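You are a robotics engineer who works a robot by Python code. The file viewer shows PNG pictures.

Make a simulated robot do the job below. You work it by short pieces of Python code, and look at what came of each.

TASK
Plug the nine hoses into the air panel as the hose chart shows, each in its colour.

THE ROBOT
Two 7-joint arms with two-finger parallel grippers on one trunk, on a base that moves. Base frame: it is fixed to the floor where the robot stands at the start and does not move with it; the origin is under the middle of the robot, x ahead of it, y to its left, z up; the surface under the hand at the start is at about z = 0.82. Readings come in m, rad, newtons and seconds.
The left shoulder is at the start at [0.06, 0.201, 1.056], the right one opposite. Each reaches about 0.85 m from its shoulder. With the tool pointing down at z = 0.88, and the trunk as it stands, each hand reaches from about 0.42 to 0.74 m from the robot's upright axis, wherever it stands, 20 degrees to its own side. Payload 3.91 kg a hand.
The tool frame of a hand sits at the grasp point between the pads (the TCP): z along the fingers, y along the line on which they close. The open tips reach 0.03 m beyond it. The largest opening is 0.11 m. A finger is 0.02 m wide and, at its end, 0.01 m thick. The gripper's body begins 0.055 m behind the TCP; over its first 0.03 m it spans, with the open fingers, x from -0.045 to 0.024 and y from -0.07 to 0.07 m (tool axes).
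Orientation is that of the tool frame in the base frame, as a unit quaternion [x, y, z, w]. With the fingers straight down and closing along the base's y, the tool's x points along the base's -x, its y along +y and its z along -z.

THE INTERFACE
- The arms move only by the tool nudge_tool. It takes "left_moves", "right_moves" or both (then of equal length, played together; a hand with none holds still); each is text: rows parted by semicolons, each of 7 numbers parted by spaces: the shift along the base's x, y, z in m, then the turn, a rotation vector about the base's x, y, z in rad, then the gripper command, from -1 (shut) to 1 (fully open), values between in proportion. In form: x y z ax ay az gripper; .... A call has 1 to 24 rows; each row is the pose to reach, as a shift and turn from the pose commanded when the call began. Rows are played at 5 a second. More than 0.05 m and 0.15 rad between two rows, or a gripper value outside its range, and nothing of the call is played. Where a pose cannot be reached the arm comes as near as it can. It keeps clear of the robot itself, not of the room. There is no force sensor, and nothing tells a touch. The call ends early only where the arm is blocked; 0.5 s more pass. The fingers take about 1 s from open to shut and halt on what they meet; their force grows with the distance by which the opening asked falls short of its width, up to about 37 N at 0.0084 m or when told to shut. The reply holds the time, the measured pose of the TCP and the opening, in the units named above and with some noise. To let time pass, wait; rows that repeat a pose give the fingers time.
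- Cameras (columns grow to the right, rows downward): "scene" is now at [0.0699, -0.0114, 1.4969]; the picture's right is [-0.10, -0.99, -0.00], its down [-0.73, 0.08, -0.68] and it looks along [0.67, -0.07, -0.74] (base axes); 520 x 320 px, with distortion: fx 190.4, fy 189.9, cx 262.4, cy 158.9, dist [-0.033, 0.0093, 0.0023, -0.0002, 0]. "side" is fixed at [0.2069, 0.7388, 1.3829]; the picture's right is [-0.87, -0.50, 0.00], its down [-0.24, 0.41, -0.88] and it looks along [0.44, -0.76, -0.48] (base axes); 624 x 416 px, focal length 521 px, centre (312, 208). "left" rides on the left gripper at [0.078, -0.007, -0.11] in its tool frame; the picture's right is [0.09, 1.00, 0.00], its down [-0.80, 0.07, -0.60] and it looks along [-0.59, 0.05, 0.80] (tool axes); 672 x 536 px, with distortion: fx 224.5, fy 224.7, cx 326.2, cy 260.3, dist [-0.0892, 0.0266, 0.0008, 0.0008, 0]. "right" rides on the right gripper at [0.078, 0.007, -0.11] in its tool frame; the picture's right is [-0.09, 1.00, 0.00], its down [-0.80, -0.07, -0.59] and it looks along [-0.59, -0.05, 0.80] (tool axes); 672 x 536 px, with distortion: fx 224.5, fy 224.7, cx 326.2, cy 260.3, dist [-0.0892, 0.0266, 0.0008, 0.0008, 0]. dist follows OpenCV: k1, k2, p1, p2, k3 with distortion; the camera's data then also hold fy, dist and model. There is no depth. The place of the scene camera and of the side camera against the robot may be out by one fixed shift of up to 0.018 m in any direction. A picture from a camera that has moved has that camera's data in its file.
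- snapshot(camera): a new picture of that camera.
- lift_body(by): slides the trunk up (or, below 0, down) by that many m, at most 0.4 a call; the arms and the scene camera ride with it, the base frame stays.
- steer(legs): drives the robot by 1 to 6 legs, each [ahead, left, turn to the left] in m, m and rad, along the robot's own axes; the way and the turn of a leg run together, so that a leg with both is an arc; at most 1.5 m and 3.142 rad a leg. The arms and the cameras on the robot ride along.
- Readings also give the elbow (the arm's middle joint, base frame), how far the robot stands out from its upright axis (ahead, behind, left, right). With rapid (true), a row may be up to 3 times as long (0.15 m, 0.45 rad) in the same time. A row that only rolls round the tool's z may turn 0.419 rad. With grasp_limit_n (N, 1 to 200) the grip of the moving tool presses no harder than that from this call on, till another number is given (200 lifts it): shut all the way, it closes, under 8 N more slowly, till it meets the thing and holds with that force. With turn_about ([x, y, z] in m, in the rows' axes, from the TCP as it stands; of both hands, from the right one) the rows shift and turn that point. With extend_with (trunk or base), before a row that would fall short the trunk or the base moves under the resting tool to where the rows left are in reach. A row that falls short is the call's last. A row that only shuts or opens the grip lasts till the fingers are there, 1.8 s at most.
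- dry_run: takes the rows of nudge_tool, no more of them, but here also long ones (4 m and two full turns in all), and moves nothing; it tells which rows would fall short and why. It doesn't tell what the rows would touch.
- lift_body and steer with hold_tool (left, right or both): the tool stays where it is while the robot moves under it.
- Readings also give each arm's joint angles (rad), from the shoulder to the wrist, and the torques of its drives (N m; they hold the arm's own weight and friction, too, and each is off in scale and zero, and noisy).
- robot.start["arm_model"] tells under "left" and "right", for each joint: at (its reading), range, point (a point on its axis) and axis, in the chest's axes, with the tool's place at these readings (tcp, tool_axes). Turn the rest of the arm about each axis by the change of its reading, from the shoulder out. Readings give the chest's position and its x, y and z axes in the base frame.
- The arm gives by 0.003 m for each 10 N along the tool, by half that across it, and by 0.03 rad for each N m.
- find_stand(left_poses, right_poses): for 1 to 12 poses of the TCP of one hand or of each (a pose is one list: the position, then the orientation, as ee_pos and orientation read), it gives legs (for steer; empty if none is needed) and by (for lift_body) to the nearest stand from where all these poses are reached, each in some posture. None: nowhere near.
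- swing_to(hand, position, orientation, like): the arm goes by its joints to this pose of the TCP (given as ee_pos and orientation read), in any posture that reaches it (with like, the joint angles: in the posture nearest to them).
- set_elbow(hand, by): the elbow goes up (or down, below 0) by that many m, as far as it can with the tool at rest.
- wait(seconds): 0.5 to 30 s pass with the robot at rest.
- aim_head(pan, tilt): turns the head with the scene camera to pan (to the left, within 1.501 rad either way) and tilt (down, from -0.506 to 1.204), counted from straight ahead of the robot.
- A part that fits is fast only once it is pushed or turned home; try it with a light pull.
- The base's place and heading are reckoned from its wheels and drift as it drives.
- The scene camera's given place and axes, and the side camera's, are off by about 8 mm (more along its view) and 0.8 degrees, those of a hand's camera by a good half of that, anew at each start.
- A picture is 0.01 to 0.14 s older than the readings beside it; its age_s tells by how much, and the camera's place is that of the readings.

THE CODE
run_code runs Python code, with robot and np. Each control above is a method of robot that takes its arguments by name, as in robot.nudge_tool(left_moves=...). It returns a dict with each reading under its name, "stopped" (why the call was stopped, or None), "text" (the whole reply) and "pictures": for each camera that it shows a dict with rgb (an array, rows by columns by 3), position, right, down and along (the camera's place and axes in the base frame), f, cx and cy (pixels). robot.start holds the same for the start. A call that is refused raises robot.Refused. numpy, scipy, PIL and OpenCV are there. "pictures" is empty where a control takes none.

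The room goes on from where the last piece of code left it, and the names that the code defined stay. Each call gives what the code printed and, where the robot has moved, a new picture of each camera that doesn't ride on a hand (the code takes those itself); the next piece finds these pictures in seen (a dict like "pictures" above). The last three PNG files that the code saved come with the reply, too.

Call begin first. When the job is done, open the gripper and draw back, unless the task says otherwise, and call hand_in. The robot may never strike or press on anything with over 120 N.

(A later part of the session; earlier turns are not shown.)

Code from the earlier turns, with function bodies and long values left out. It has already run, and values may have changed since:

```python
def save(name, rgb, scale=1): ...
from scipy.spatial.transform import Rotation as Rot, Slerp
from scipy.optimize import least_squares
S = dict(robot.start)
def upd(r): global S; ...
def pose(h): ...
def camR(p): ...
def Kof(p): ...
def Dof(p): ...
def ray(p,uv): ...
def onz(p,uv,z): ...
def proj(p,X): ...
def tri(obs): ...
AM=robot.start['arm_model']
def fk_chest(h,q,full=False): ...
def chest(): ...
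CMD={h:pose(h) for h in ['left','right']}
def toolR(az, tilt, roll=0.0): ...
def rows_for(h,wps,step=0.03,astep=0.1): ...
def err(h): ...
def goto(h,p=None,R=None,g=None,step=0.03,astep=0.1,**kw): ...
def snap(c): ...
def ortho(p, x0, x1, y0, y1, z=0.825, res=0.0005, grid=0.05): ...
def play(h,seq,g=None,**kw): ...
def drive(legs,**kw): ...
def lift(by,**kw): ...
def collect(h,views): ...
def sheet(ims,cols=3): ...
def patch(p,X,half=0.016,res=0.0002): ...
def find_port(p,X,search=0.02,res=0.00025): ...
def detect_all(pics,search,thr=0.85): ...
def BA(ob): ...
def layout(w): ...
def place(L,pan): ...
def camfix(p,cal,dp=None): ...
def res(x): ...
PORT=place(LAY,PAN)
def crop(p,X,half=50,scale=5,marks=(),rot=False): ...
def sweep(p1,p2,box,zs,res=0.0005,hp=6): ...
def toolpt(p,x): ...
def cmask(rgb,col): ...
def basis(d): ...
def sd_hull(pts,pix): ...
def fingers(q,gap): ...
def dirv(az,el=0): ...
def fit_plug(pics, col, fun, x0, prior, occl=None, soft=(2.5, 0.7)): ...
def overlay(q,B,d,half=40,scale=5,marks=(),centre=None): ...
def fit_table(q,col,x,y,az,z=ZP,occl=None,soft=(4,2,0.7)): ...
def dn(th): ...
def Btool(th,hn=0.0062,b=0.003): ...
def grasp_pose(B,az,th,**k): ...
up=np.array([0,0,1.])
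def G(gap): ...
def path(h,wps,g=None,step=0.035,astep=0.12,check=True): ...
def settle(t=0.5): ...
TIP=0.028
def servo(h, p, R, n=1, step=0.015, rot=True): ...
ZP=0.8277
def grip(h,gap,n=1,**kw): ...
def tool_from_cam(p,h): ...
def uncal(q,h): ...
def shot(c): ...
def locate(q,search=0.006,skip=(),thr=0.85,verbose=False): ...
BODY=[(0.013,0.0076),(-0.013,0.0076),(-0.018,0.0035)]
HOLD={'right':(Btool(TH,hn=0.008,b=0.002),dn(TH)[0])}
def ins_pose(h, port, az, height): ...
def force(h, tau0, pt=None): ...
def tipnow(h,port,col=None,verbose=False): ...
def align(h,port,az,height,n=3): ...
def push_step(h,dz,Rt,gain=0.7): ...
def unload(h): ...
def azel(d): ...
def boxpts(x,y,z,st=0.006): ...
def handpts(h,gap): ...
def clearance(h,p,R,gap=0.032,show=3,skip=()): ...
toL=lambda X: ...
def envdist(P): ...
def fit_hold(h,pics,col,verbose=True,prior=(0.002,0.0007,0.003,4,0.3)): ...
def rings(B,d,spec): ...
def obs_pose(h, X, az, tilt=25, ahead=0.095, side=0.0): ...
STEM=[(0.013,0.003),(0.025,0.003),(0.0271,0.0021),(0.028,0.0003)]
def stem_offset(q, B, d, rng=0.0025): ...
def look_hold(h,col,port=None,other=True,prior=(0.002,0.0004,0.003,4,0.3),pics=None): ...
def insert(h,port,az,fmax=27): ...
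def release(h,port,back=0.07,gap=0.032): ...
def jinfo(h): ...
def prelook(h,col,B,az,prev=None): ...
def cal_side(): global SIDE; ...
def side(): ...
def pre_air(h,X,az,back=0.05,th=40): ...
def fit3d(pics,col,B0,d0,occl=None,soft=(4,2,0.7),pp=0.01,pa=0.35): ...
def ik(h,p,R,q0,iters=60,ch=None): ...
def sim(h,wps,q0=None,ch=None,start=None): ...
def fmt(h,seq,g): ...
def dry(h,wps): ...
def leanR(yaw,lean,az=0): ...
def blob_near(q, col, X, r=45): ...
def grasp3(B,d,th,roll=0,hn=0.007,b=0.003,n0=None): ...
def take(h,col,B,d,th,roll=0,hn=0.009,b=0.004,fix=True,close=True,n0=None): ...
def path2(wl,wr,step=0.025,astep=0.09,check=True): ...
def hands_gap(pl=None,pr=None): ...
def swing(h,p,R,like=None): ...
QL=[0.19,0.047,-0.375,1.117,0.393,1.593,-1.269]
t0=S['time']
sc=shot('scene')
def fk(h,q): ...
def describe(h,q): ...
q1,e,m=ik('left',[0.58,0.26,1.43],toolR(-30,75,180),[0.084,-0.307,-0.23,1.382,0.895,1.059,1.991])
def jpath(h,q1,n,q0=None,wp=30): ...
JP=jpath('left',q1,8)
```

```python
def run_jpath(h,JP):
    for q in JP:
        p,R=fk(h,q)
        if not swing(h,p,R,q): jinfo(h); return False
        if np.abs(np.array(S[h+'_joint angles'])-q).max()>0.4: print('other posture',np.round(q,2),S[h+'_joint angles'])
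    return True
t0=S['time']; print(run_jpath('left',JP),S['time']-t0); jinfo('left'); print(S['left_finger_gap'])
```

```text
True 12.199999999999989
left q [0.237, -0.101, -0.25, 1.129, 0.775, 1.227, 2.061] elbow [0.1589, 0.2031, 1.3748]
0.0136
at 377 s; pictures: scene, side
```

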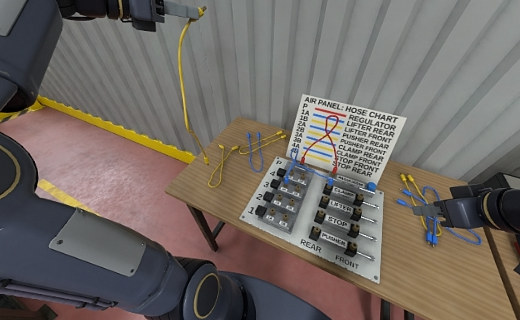

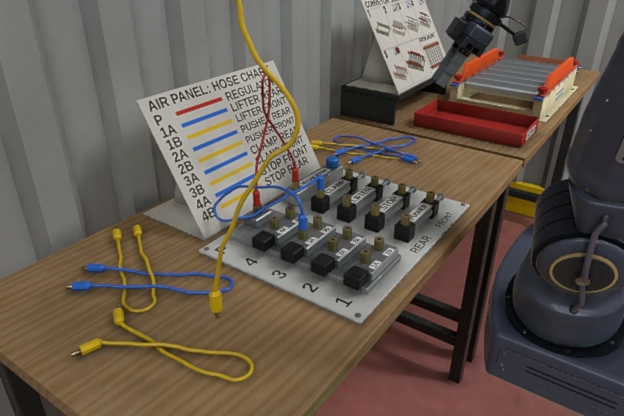

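```python
wp=[([0.58,0.28,1.41],toolR(-35,55,180)),([0.56,0.3,1.35],toolR(-20,35,180)),([0.55,0.3,1.33],leanR(70,28)),([0.55,0.3,1.33],leanR(10,30)),([0.54,0.24,1.33],toolR(-40,42))]
path('left',wp,step=0.02,astep=0.08); settle(2); jinfo('left')
sc=shot('scene'); s_=side(); save('sc.png',sc['rgb'],2)
```

```text
left q [0.04, -0.072, -0.309, 1.134, 0.272, 1.56, -1.007] elbow [0.1674, 0.2081, 1.3771]
at 395 s; pictures: scene, side, sc.png
```

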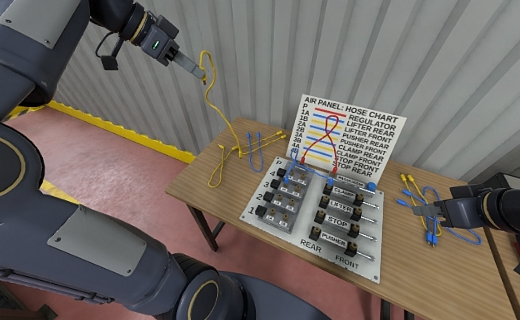

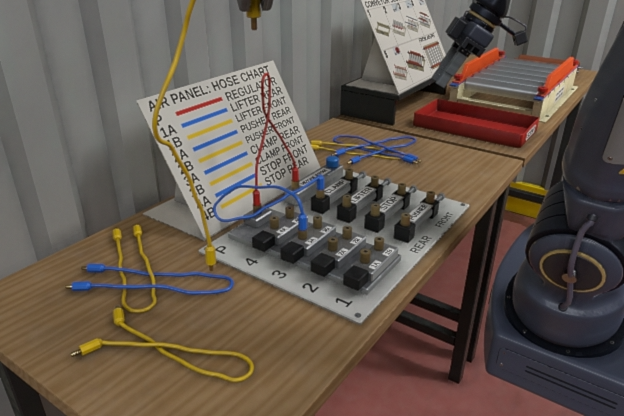

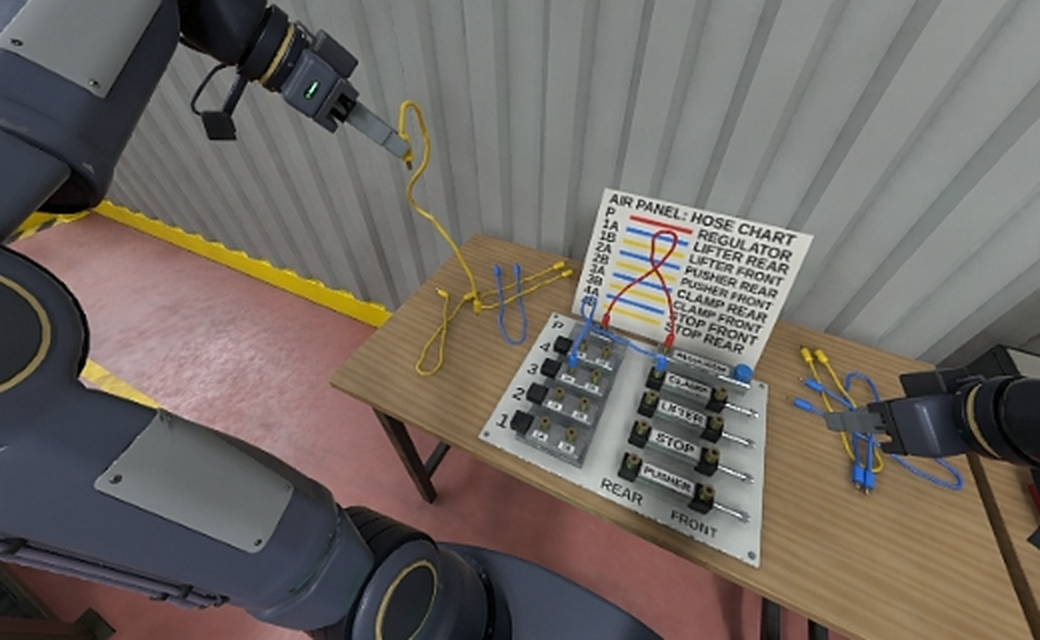

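```python
X,rs=tri([(sc,(239,153)),(s_,(210,257))]); print(X,rs)
tgt=np.array([0.54,0.19,0.98])
path('left',[(CMD['left'][0]+tgt-X,CMD['left'][1])],step=0.015); settle(1.5); print(CMD['left'][0])
def catch(h,col,X,azs,th=40,hn=0.007,close=True):
    pics=[]
    for az_ in azs:
        p_,R_=pre_air(h,X,az_,0.07)
        if not path(h,[(p_,R_)],g=G(0.09)): return False
        settle(); pics.append(shot(h))
    X,rs=tri([(q,blob_near(q,col,X)) for q in pics]); print(X,rs)
    B,d=fit3d(pics,col,X,[0,0,-1]); save('l2.png',np.hstack([overlay(q,B,d,35,5) for q in pics]))
    if np.abs(np.array(rs)).max()>3: return False
    n0=-dirv(azs[-1]); gp,gR=grasp3(B,d,th,0,hn,0.004,n0)
    if not path(h,[(gp+n0*0.04,gR)],g=G(0.04)): return False
    return take(h,col,B,d,th,hn=hn,n0=n0,close=close)
path('right',[([0.48,-0.1,1.06],toolR(50,40))])
print(catch('right','yellow',tgt+[0.005,-0.01,-0.012],(85,40)))
```

```text
[0.6619 0.2288 0.9479] [array([-0.3,  1.5]), array([-2.7, -3.1])]
[0.4181 0.2012 1.3621]
[0.5439 0.1625 0.9603] [array([-0. ,  0.6]), array([-0.1, -0.5])]
plug [0.5439 0.1626 0.9605] az -97.8 el -89.0 rms 0.226
last fix y,d mm [0.6 2.1] yaw 1.5 rms 0.21
gap 0.0143 F [ 0.3 -0.3  0.2]
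hold change n,y,d (mm) [-0.04  0.09 -0.05] pitch,yaw [-0. -0.] rms 0.219
True
at 425 s; pictures: scene, side, l2.png, l.png
```

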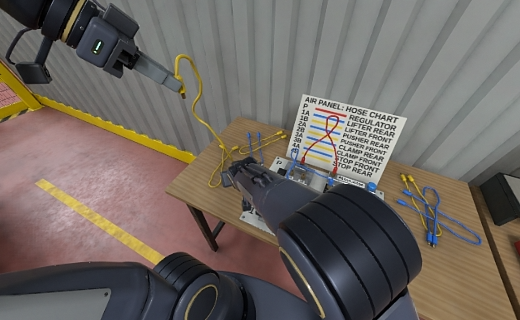

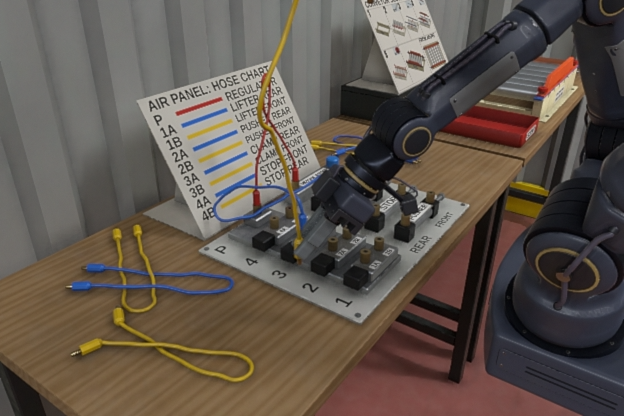

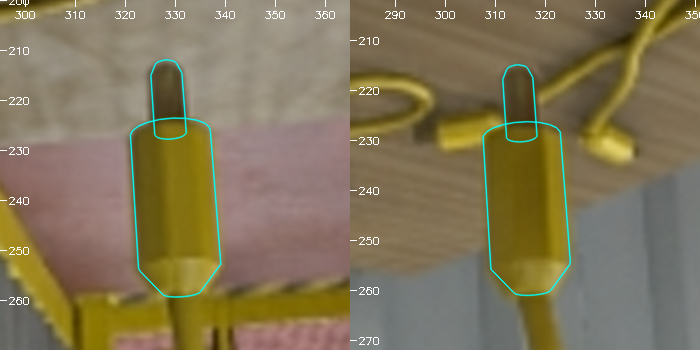

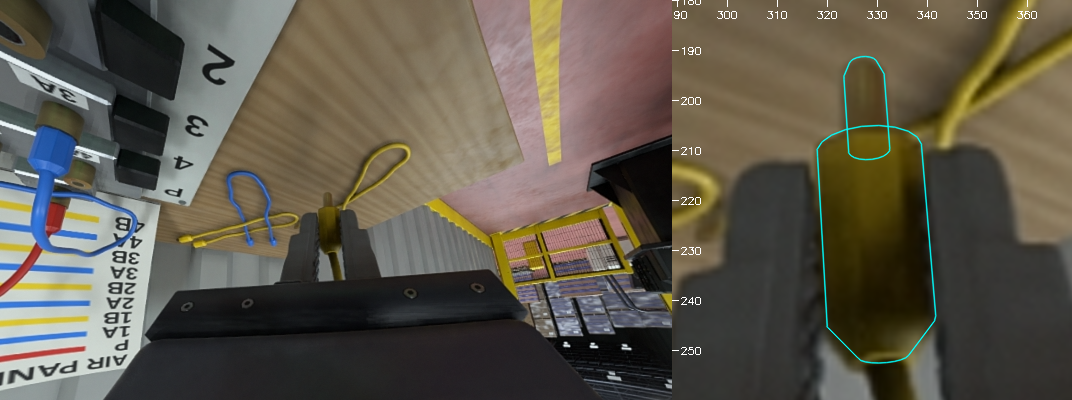

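```python
def look_hold(h,col,port=None,other=True,prior=(0.002,0.0004,0.003,3,0.3),pics=None,name='l.png',verbose=False):
    o='left' if h=='right' else 'right'
    if pics is None: pics=[locate(shot(c),verbose=verbose)[0] for c in ([h,o] if other else [h])]
    a=pics[0]
    Bt,dt=fit_hold(h,pics,col,prior=prior if other else (0.0002,0.0004,0.003,0.3,0.1)); Bw,dw=toolpt(a,Bt),a['tR'].apply(dt); so=[]
    for q in pics:
        s,o=stem_offset(q,Bw,dw); v=a['tR'].inv().apply(s*o); so.append(np.array([v@dn(40)[1],v[1]]))
    print(h,'stem offsets (n,y) own/other mm',np.round(np.array(so)*1000,2).tolist())
    mk=[PORT[port]] if port else []
    save(name,np.hstack([overlay(q,Bw,dw,hf,sc_,mk,Bw+dw*0.008) for q,hf,sc_ in zip(pics,(40,25),(5,8))]))
    if port: print('tip-port',np.round((Bw+dw*TIP-PORT[port])*1000,1),dw)
    return Bt,dt,so
def mutual_poses(c,low,sep=0.14):
    c=np.array(c,float); dz={'left':0.0 if low=='left' else 0.045,'right':0.0 if low=='right' else 0.045}
    return ins_pose('left',c+[0,sep/2,dz['left']],-48,0),ins_pose('right',c+[0,-sep/2,dz['right']],42,0)
MEAS={}
def mutual(col,c,order=('left','right')):
    for low in order:
        a_,b_=mutual_poses(c,low)
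        assert hands_gap(a_,b_)>0.02
        if not path2([a_],[b_]): return False
        settle(); MEAS[low]=look_hold(low,col,name=low[0]+'.png')
    return True
c=np.array([0.55,-0.09,0.99]); a_,b_=mutual_poses(c,'left'); print(hands_gap(a_,b_))
path2([([0.48,0.17,1.22],toolR(-45,40))],[([0.52,-0.05,1.07],toolR(42,40))])
mutual('yellow',c); upd(robot.aim_head(pan=0,tilt=0.95))
```

```text
0.08271450556387684
hold change n,y,d (mm) [-2.39 -1.25  0.81] pitch,yaw [-0.6 -0.1] rms 0.264
left stem offsets (n,y) own/other mm [[0.02, 0.5], [0.74, -0.3]]
hold change n,y,d (mm) [ 4.23  0.3  -2.55] pitch,yaw [-0.8  0.1] rms 0.274
right stem offsets (n,y) own/other mm [[0.01, -0.5], [-0.47, -0.17]]
at 441 s; pictures: scene, side, l.png, r.png
```

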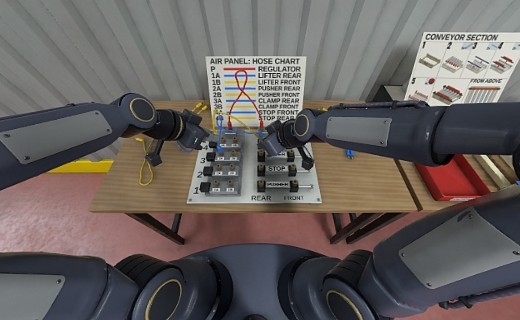

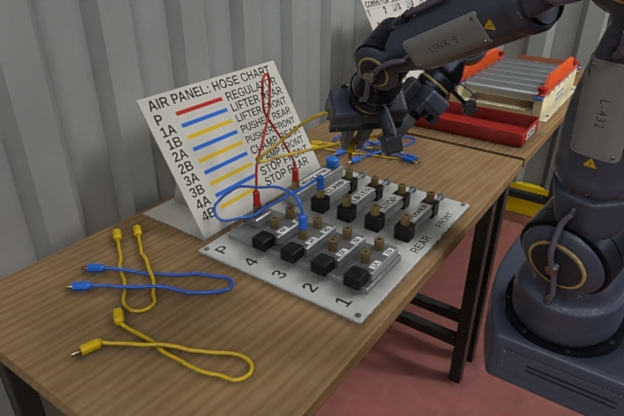

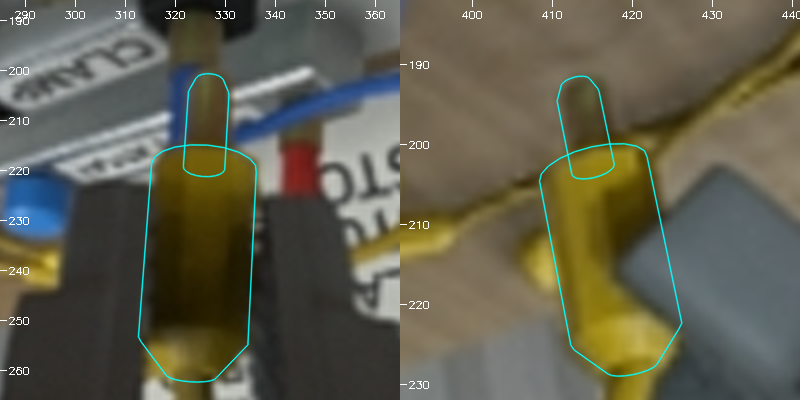

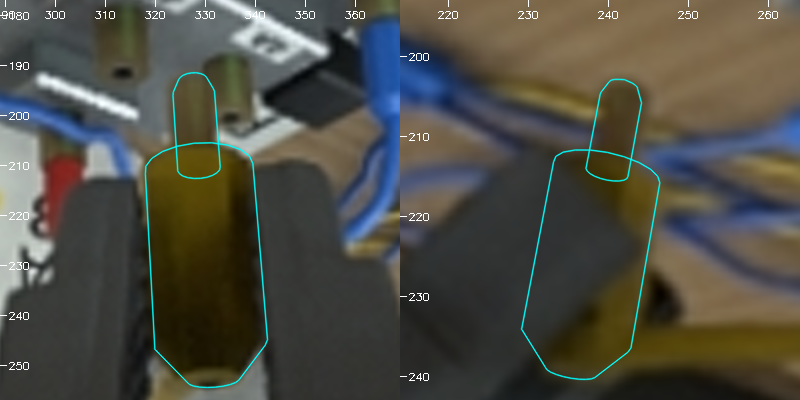

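```python
YH={'left':-0.0003,'right':-0.0001}
def accept(h,m=None,k=0.7):
    Bt,dt,so=MEAS[h] if m is None else m; Bt=Bt+dn(40)[1]*np.clip(so[1][0],-0.001,0.001)*k; Bt[1]=YH[h]; dt=np.array([dt[0],0,dt[2]]); HOLD[h]=(Bt,dt/np.linalg.norm(dt))
accept('left'); accept('right')
wl=[ins_pose('left',PORT['3B']+[0,-0.02,0],0,0.13),ins_pose('left','4B',12,0.09),ins_pose('left','4B',12,0.025)]
wr=[ins_pose('right',[0.58,-0.30,0.8826],45,0.12),ins_pose('right',[0.60,-0.32,0.8826],45,0.10),ins_pose('right',[0.60,-0.32,0.8826],45,0.09)]
print([hands_gap(a_,b_) for a_,b_ in zip(wl,wr)],clearance('left',*ins_pose('left','4B',12,-0.015),0.032,4,skip=['4B']))
path2(wl,wr); settle()
def views(name='r.png'):
    save(name,np.hstack([shot(h)['rgb'][:330] for h in('left','right')]))
views()
```

```text
[np.float64(0.11887980796063813), np.float64(0.13631099585926001), np.float64(0.14619113542896905)] [(22.7, 'finger', '4A'), (26.6, 'finger', 'valves'), (27.8, 'finger', '3A'), (35.5, 'body', '3A')]
at 447 s; pictures: scene, side, r.png
```

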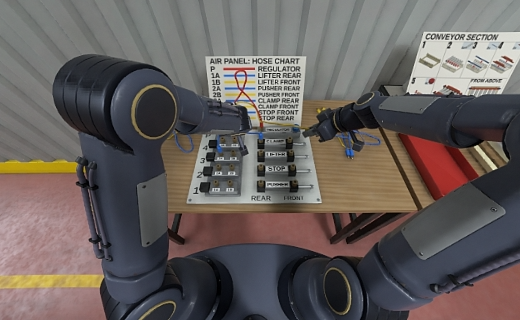

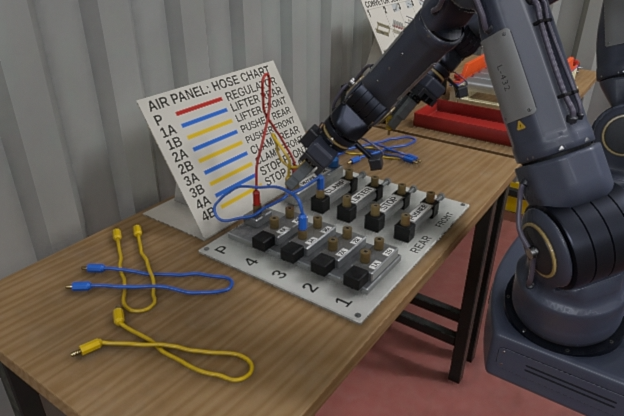

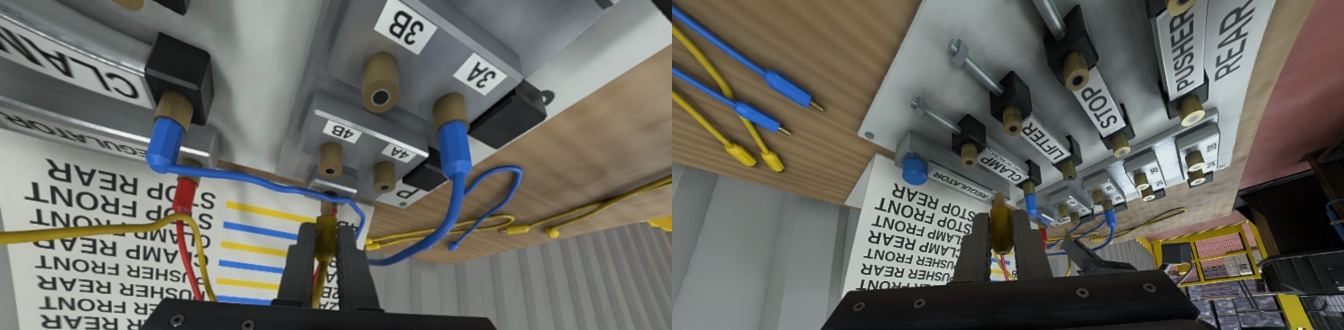

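```python
if insert('left','4B',12): release('left','4B',back=0.07)
```

```text
tip error mm [ 0.67 -0.36 -0.46] 3 ports
tip error mm [ 0.65  0.03 -0.34] 3 ports
tip error mm [-0.47  0.37  1.  ] 3 ports
-1.0,-0.8,-0.9/1N -0.3,0.1,-2.3/3N -0.2,-0.1,-2.7/8N 0.6,0.0,-5.4/6N 0.4,0.1,-8.3/4N 0.7,0.2,-9.1/8N 0.4,-0.0,-9.9/12N 0.4,-0.1,-11.1/17N 0.3,-0.1,-15.1/14N 0.4,-0.1,-15.1/18N | ports 2 gap 0.0136 ok True
pull 5.7 N: depth -15.1 -> -15.0
at 460 s; pictures: scene, side, l.png, r.png
```

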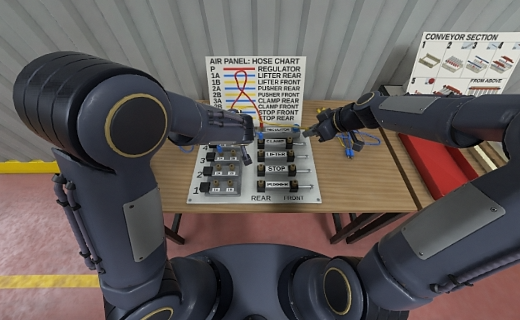

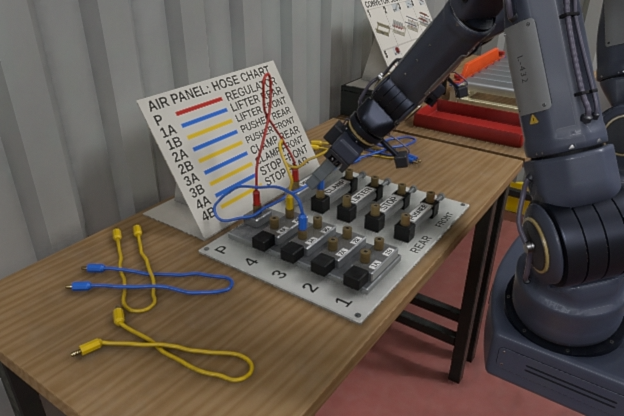

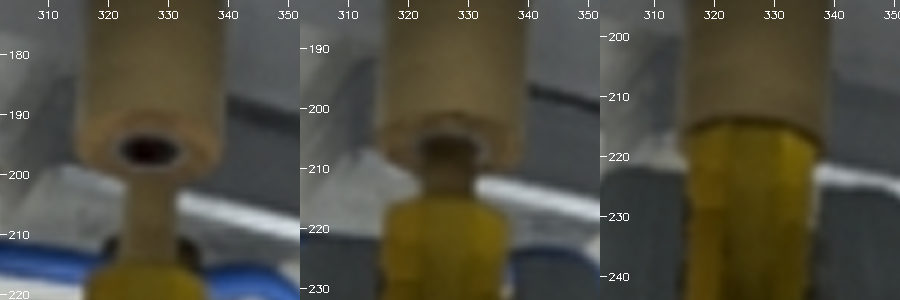

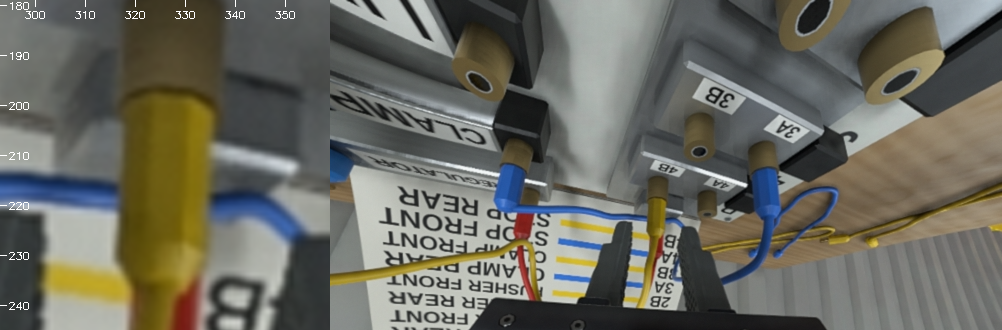

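```python
path('left',[(CMD['left'][0]+[-0.06,0.02,0.08],CMD['left'][1]),([0.5,0.15,1.10],toolR(-50,25))],g=G(0.09))
path('right',[ins_pose('right','STOP_R',25,0.08),ins_pose('right','STOP_R',25,0.025)],step=0.02); settle(); views()
Bt,dt,so=look_hold('right','yellow','STOP_R',other=False)
```

```text
hold change n,y,d (mm) [-0.09  0.37  0.41] pitch,yaw [-0.  0.] rms 0.269
right stem offsets (n,y) own/other mm [[0.01, -0.4]]
tip-port [-1.1  1.8 25. ] [-0.0016 -0.0007 -1.    ]
at 468 s; pictures: scene, side, r.png, l.png
```

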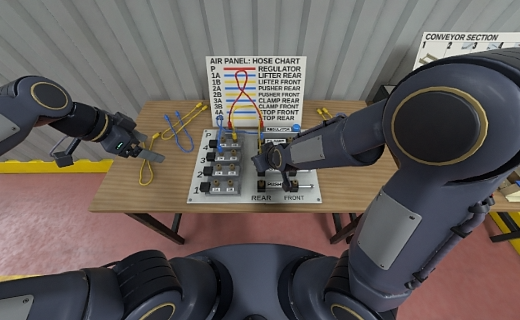

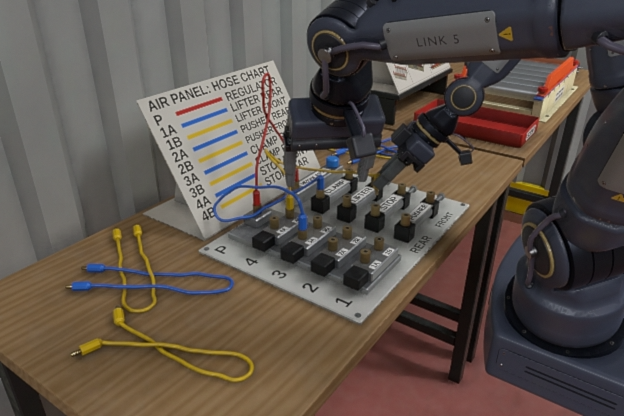

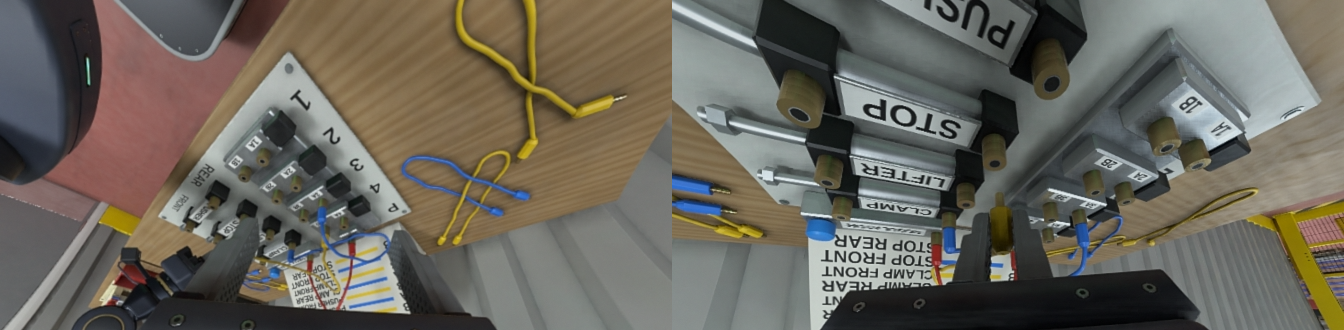

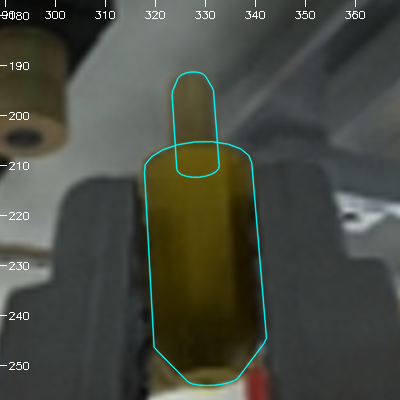

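```python
def overview(name='sc.png'):
    save(name,np.hstack([crop(shot('scene'),[255,150],70,4),crop(side(),[315,190],112,2.5)]))
if insert('right','STOP_R',25):
    if release('right','STOP_R',back=0.07):
        path2([([0.62,0.33,1.05],toolR(-5,0))],[([0.48,-0.38,1.12],toolR(20,30))]); settle(); overview()
```

```text
tip error mm [-0.75  2.07 -0.37] 8 ports
tip error mm [-0.25 -0.54  0.04] 7 ports
tip error mm [-0.07  0.35  0.43] 7 ports
0.5,-0.4,-1.6/-2N 0.3,-0.4,-2.9/-1N -0.1,-0.1,-4.3/0N -0.1,-0.1,-5.6/1N -0.1,-0.2,-8.3/2N -0.1,-0.2,-9.5/4N -0.1,-0.2,-10.7/5N -0.1,-0.2,-13.5/8N -0.1,-0.1,-15.0/7N 0.0,-0.1,-15.0/15N -0.0,-0.0,-15.0/19N | ports 7 gap 0.0142 ok True
pull 6.2 N: depth -15.0 -> -15.0
at 484 s; pictures: scene, side, l.png, r.png, sc.png
```

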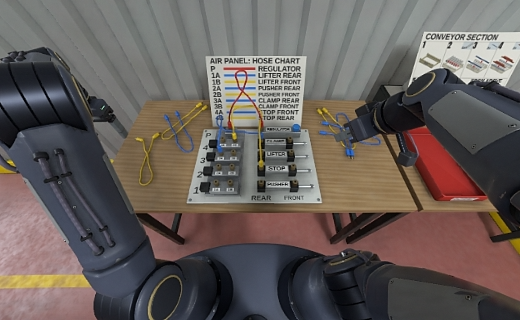

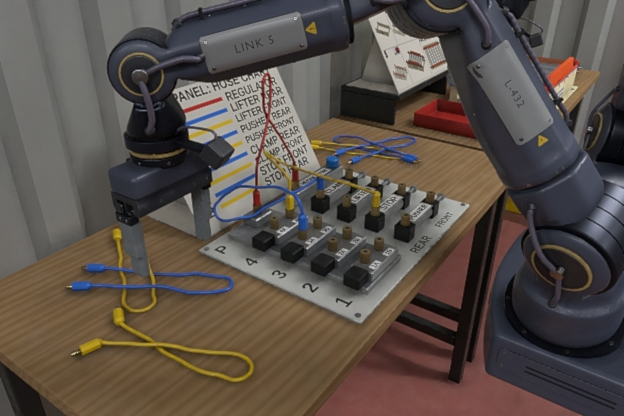

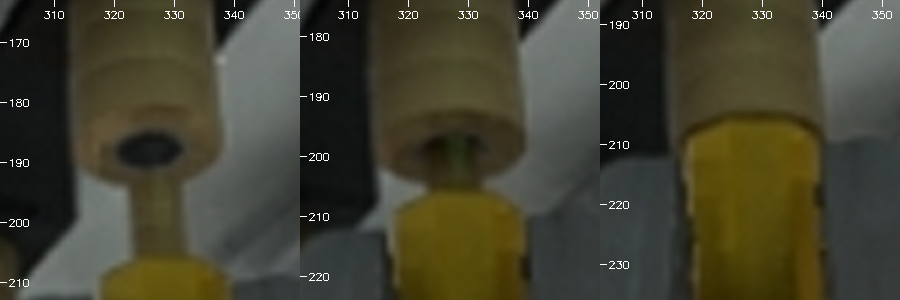

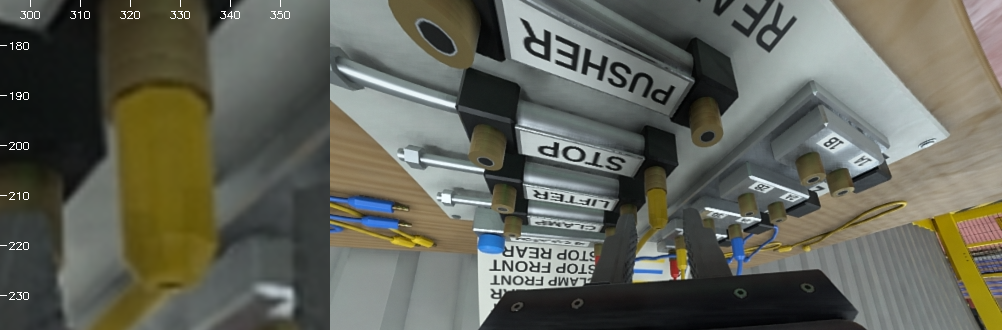

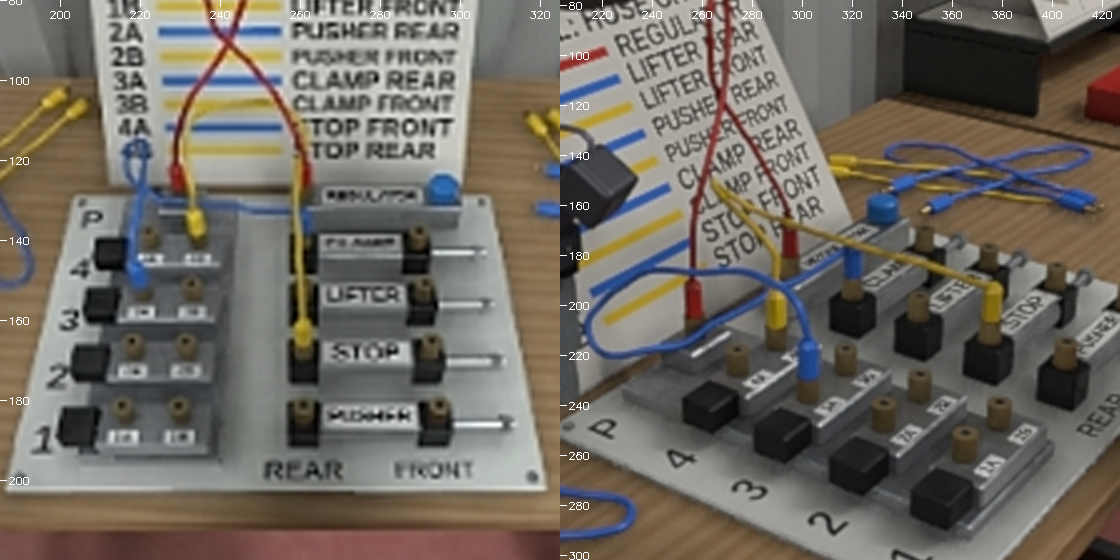

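```python
path('left',[([0.76,0.34,0.97],toolR(40,5))]); settle(); a=shot('left')
save('l.png',ortho(a,0.62,0.88,0.22,0.46,z=0.828,res=0.0005))
X=onz(side(),[[91,346]],ZP)[0]; print(X)
B,az=fit_table(a,'yellow',X[0],X[1],55)
rng=np.random.default_rng(0)
def postures(h,p,R,n=14,ch=None,show=5,qref=None):
    lim=np.array(AM[h]['range']); cp,cR=chest() if ch is None else ch; pt=cR.T@(np.array(p)-cp); Rt=cR.T@R.as_matrix(); out=[]
    qref=np.array([0,0.6,-0.4,1.3,0,1.1,0]) if qref is None else np.array(qref); W=np.array([0.5,0.2,0.5,0.1,0.25,0.2,0.15])
    def f(q):
        tp,tR,pts,axs=fk_chest(h,q,True); m=np.minimum(q-lim[:,0],lim[:,1]-q)
        return np.r_[(pt-tp)*500,Rot.from_matrix(Rt@tR.T).as_rotvec()*150,(q-qref)*W,3*np.maximum(0.5-m,0),2*max(0.6-q[5],0),15*max(1.12-(cp[2]+pts[3][2]),0)]
    for i in range(n):
        q0=np.clip(qref+rng.normal(size=7)*[0.4,0.2,0.4,0.2,1.0,0.2,1.8],lim[:,0]+0.1,lim[:,1]-0.1)
        r=least_squares(f,q0,bounds=(lim[:,0]+0.03,lim[:,1]-0.03),max_nfev=60)
        if np.linalg.norm(r.fun[:6])<1 and not any(np.abs(r.x-o[1]).max()<0.1 for o in out): out.append((r.cost,r.x))
    out.sort(key=lambda t:t[0])
    for c,q in out[:show]: print('cost %.2f'%c,np.round(q,2),'elbow',np.round(cp+cR@fk_chest(h,q,True)[2][3],2))
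    return [o[1] for o in out]
gp,gR=grasp_pose(B,az,40); Q=postures('left',gp+up*0.04,gR)
```

```text
[0.7775 0.3748 0.8277]
plug 0.7773 0.3760 az 64.6  rms 0.184
cost 0.07 [ 0.02  1.02 -0.57  1.21 -1.11  0.6  -1.32] elbow [0.48 0.14 1.22]
cost 0.08 [-0.04  1.06 -0.69  1.21 -0.97  0.54 -1.39] elbow [0.48 0.12 1.22]
cost 2.58 [-0.11  1.13 -0.88  1.21  2.44 -0.46  1.61] elbow [0.49 0.09 1.2 ]
at 486 s; pictures: scene, side, l.png
```

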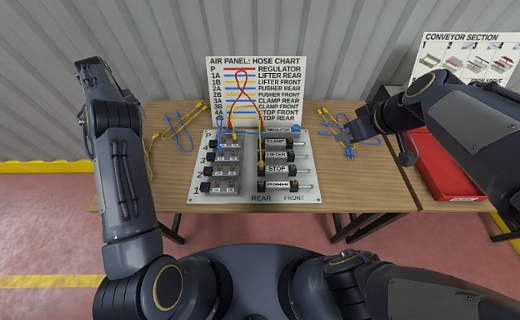

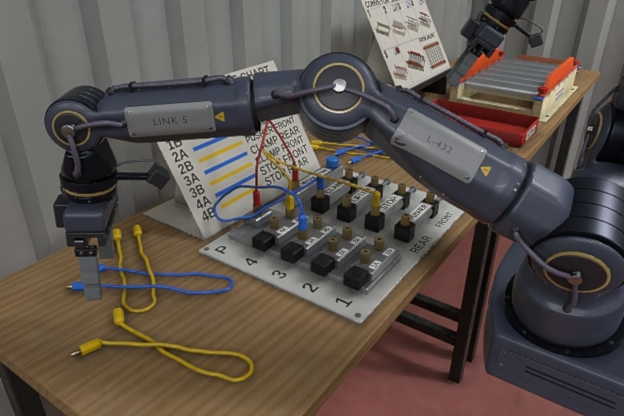

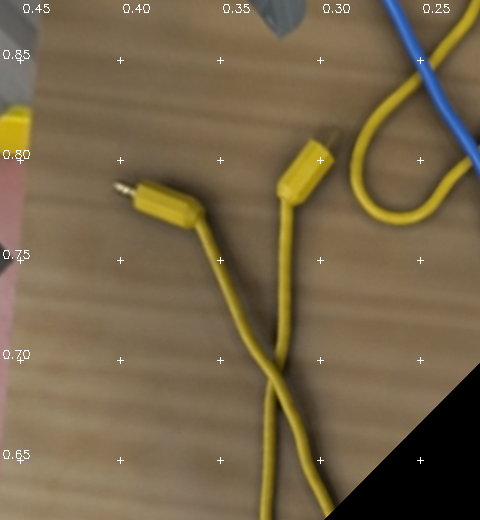

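```python
def cmask(rgb,col):
    f=rgb.astype(np.float32); R,G_,B=f[...,0],f[...,1],f[...,2]
    if col=='red': s=((R-G_)/(R+G_+10)-0.22)/0.10
    elif col=='blue': s=((B-R)/(B+R+10)-0.17)/0.22
    else: s=((np.minimum(R,G_)-B)/((R+G_)/2+6)-0.52)/0.2
    return np.clip(0.5+0.5*s,0,1)
def fit_plug(pics,col,fun,x0,prior,occl=None,soft=(2.5,0.7)):
    x=np.array(x0,float); MK=[cmask(q['rgb'],col) for q in pics]
    for sf in soft:
        D=[]
        for i,q in enumerate(pics):
            B,d=fun(x); uv=proj(q,rings(B,d,BODY)); H,W=q['rgb'].shape[:2]; m=2+3*sf
            lo=np.maximum(np.floor(uv.min(0)-m),0).astype(int); hi=np.minimum(np.ceil(uv.max(0)+m),[W-1,H-1]).astype(int)
            U,Vv=np.meshgrid(np.arange(lo[0],hi[0]+1),np.arange(lo[1],hi[1]+1)); pix=np.c_[U.ravel(),Vv.ravel()].astype(float)
            sd=sd_hull(uv,pix); keep=sd<m
            if sf<2:
                keep&=~((sd_hull(proj(q,rings(B,d,[(-0.017,0.005),(-0.026,0.010)])),pix)<0)&(sd>-1))
                keep&=~((sd_hull(proj(q,rings(B,d,STEM)),pix)<0.5)&(sd>0.5))
                keep&=sd>-4
            if occl is not None:
                for F in occl[i]: keep&=sd_hull(proj(q,F),pix)>0.5
            D.append((pix[keep],MK[i][Vv.ravel(),U.ravel()][keep]))
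        def f(x):
            o=[]; B,d=fun(x)
            for i,q in enumerate(pics):
                pix,M=D[i]; sd=sd_hull(proj(q,rings(B,d,BODY)),pix)
                o.append(1/(1+np.exp(np.clip(sd/sf*1.5,-30,30)))-M)
            return np.r_[np.concatenate(o),(x-np.array(x0))/np.array(prior)]
        s=least_squares(f,x,x_scale=np.array(prior),max_nfev=40); x=s.x
    return x,float(np.sqrt(np.mean(s.fun**2)))
B,az=fit_table(a,'yellow',B[0],B[1],az)
gp,gR=grasp_pose(B,az,40)
path('left',[([0.70,0.33,1.02],toolR(-30,0)),([0.70,0.33,1.0],toolR(az-180,-10)),(gp+up*0.08,gR),(gp+up*0.035,gR)],g=G(0.034)); jinfo('left')
B,az=prelook('left','yellow',B,az,a)
```

```text
plug 0.7774 0.3758 az 69.4  rms 0.123
left q [-0.18, 1.276, -1.129, 1.147, -0.182, 0.494, -1.796] elbow [0.4993, 0.046, 1.1684]
plug 0.7773 0.3749 az 70.0  rms 0.165
Traceback (most recent call last):
  File "code70", line 35, in <module>
    B,az=prelook('left','yellow',B,az,a)
         ~~~~~~~^^^^^^^^^^^^^^^^^^^^^^^^
  File "code36", line 6, in prelook
    if prev is not None: fit3d([prev,q],col,B,az,0,occl=[[],F],soft=(1.5,0.7))
                         ~~~~~^^^^^^^^^^^^^^^^^^^^^^^^^^^^^^^^^^^^^^^^^^^^^^^^
TypeError: fit3d() got multiple values for argument 'occl'
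at 493 s; pictures: scene, side
```

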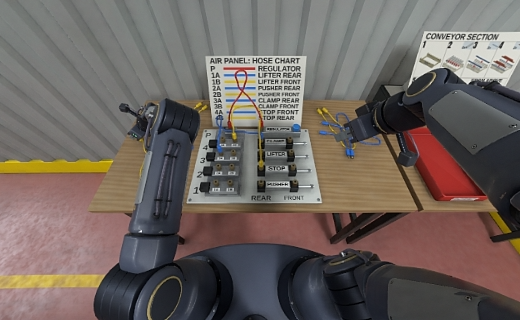

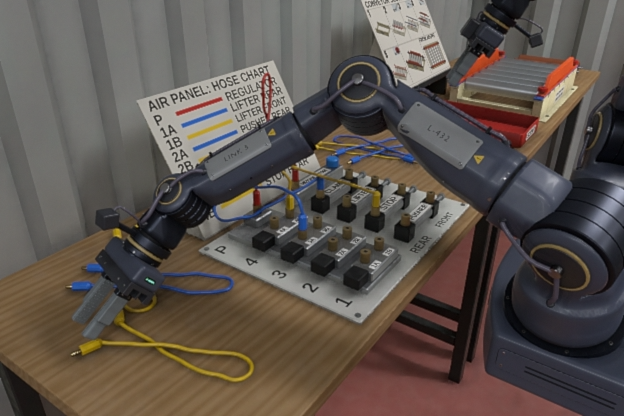

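```python
def prelook(h,col,B,az,prev=None):
    q=shot(h); F=fingers(q,q['gap'])
    B,az=fit_table(q,col,B[0],B[1],az,occl=[F])
    if prev is not None: fit3d([prev,q],col,B,dirv(az),occl=[[],F],soft=(1.5,0.7))
    save('l.png',np.hstack([q['rgb'][:400],overlay(q,B,dirv(az),40,5)])); return B,az
ok=take('left','yellow',np.array([0.7773,0.3749,ZP]),dirv(70),40,hn=0.0065); print(ok)
if ok:
    goto('left',CMD['left'][0]+up*0.08,step=0.02)
    wp=[([0.66,0.33,1.08],toolR(60,35,180)),([0.62,0.31,1.25],toolR(40,35,180)),([0.58,0.3,1.33],leanR(-90,30)),([0.54,0.24,1.35],toolR(-40,42))]
    sim('left',wp); path('left',wp,step=0.02,astep=0.08); settle(2); jinfo('left')
    upd(robot.aim_head(pan=0.45,tilt=0.8)); sc=shot('scene'); s_=side(); save('sc.png',sc['rgb'],2)
```

```text
last fix y,d mm [-0.7  0.8] yaw -0.1 rms 0.20
gap 0.0137 F [-0.3 -0.4  0.3]
hold change n,y,d (mm) [-0.01 -0.55  0.94] pitch,yaw [0. 0.] rms 0.233
True
[-0.49  0.54 -1.08  1.48 -0.33  0.76 -2.25] err 0.0002 margin 0.75
[-0.79  0.16 -1.08  1.28 -0.49  1.15 -2.62] err 0.0001 margin 0.38
[-0.72  0.12 -1.13  0.95 -0.03  1.51 -1.96] err 0.0000 margin 0.49
[-0.86 -0.09 -1.05  1.03  0.14  1.61 -0.89] err 0.0001 margin 0.40
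left q [-0.859, -0.094, -1.052, 1.033, 0.14, 1.611, -0.894] elbow [0.1718, 0.2329, 1.3644]
at 512 s; pictures: scene, side, l.png, sc.png
```

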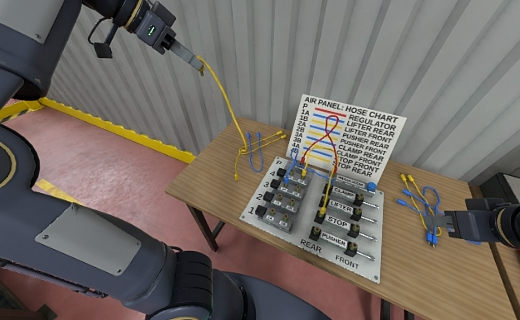

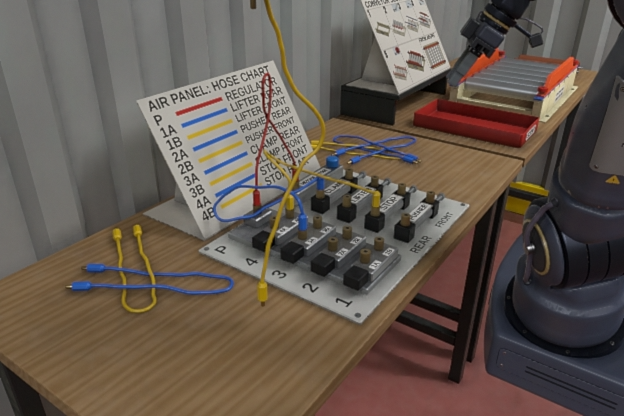

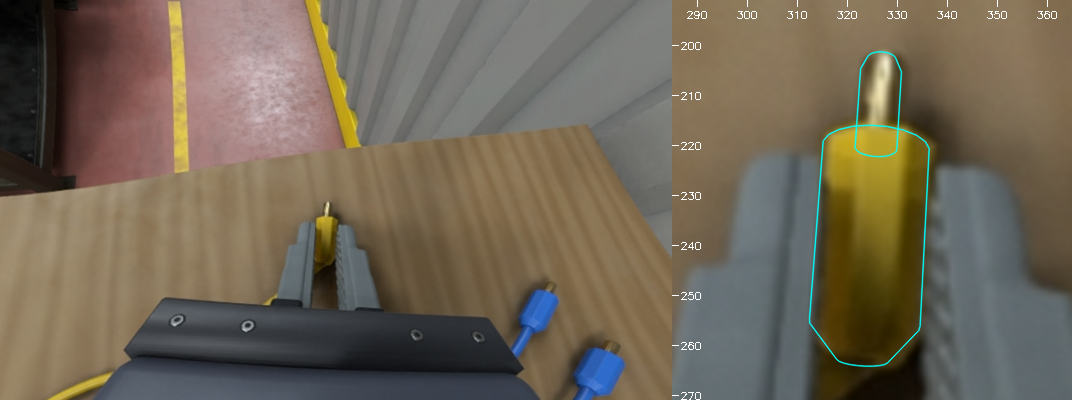

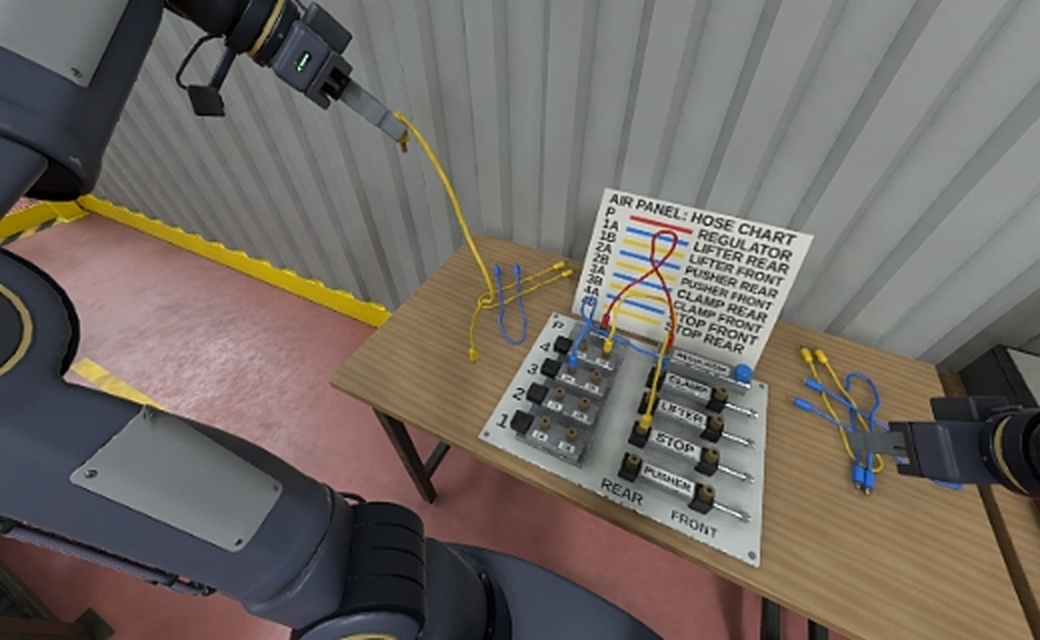

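```python
X,rs=tri([(sc,(236.7,177)),(s_,(262.5,291))]); print(X,rs)
X=X+[0.004,-0.025,-0.018]
tgt=np.array([0.54,0.19,0.965])
print(path('left',[(CMD['left'][0]+tgt-X,toolR(-35,50))],step=0.015)); settle(2); print(CMD['left'][0]); jinfo('left')
path('right',[([0.46,-0.1,1.07],toolR(50,40))])
print(catch('right','yellow',tgt,(85,40)))
```

```text
[0.5826 0.2053 0.8963] [array([-0.2,  0.8]), array([-1.5, -1.5])]
True
[0.4934 0.2497 1.4367]
left q [-0.836, -0.161, -0.852, 0.798, 0.059, 1.735, -0.691] elbow [0.16, 0.2461, 1.3585]
[0.5556 0.2044 0.9756] [array([ 0. , -1.2]), array([0.2, 1.2])]
plug [0.5543 0.2033 0.975 ] az -145.7 el -81.0 rms 0.369
last fix y,d mm [ 0.  -0.8] yaw -0.0 rms 0.18
gap 0.0 F [ 0.5  1.  -0.7]
hold change n,y,d (mm) [-0.   -0.01 -2.59] pitch,yaw [ 0. -0.] rms 0.146
False
at 530 s; pictures: scene, side, l2.png, l.png
```

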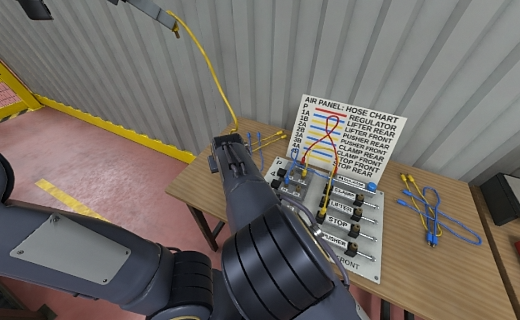

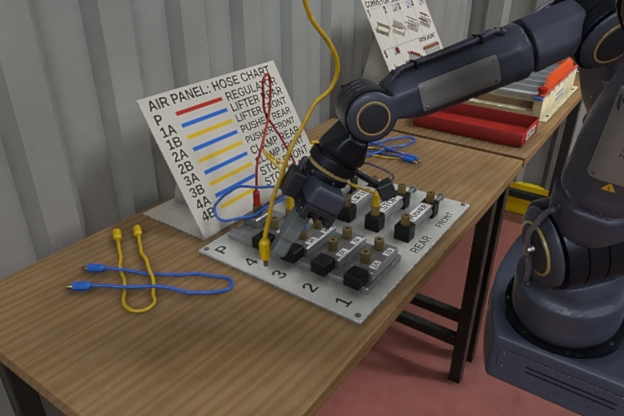

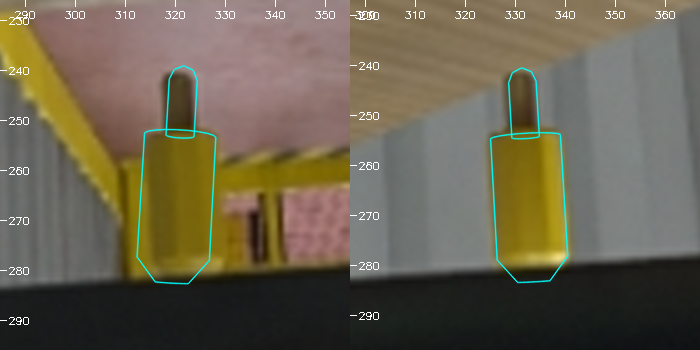

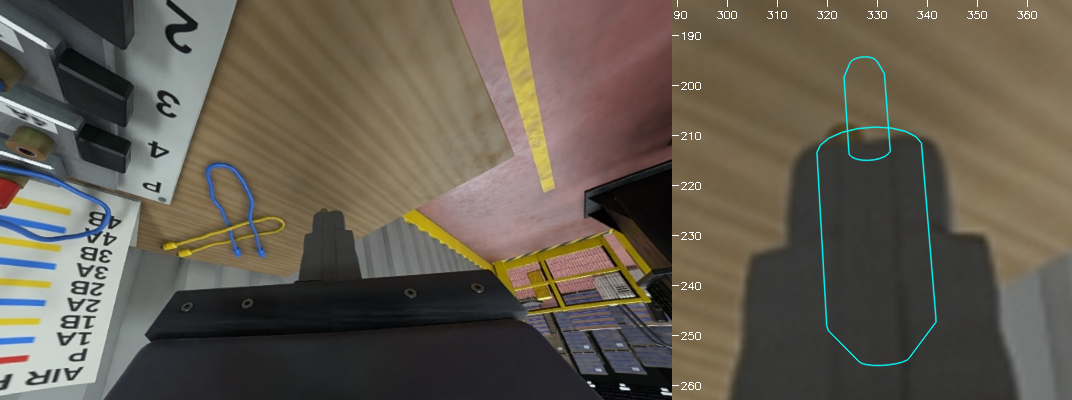

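```python
grip('right',0.09); goto('right',CMD['right'][0]-dirv(40)*0.06,step=0.015); settle(2)
s_=side(); pics=[]
X=np.array([0.556,0.205,0.976])
for az_ in(55,5):
    p_,R_=pre_air('right',X+up*0.012,az_,0.075); path('right',[(p_,R_)]); settle(1); pics.append(shot('right'))
X,rs=tri([(q,blob_near(q,'yellow',X)) for q in pics]); print(X,rs)
B,d=fit3d(pics,'yellow',X,[0,0,-1]); s_=side()
save('l2.png',np.hstack([overlay(q,B,d,45,4) for q in pics+[s_]])); save('r.png',np.hstack([q['rgb'][:330] for q in pics]))
```

```text
[0.5522 0.2001 0.9762] [array([ 0.1, -1.6]), array([0.3, 1.5])]
plug [0.5522 0.1998 0.9759] az -179.4 el -88.6 rms 0.184
at 542 s; pictures: scene, side, l2.png, r.png
```

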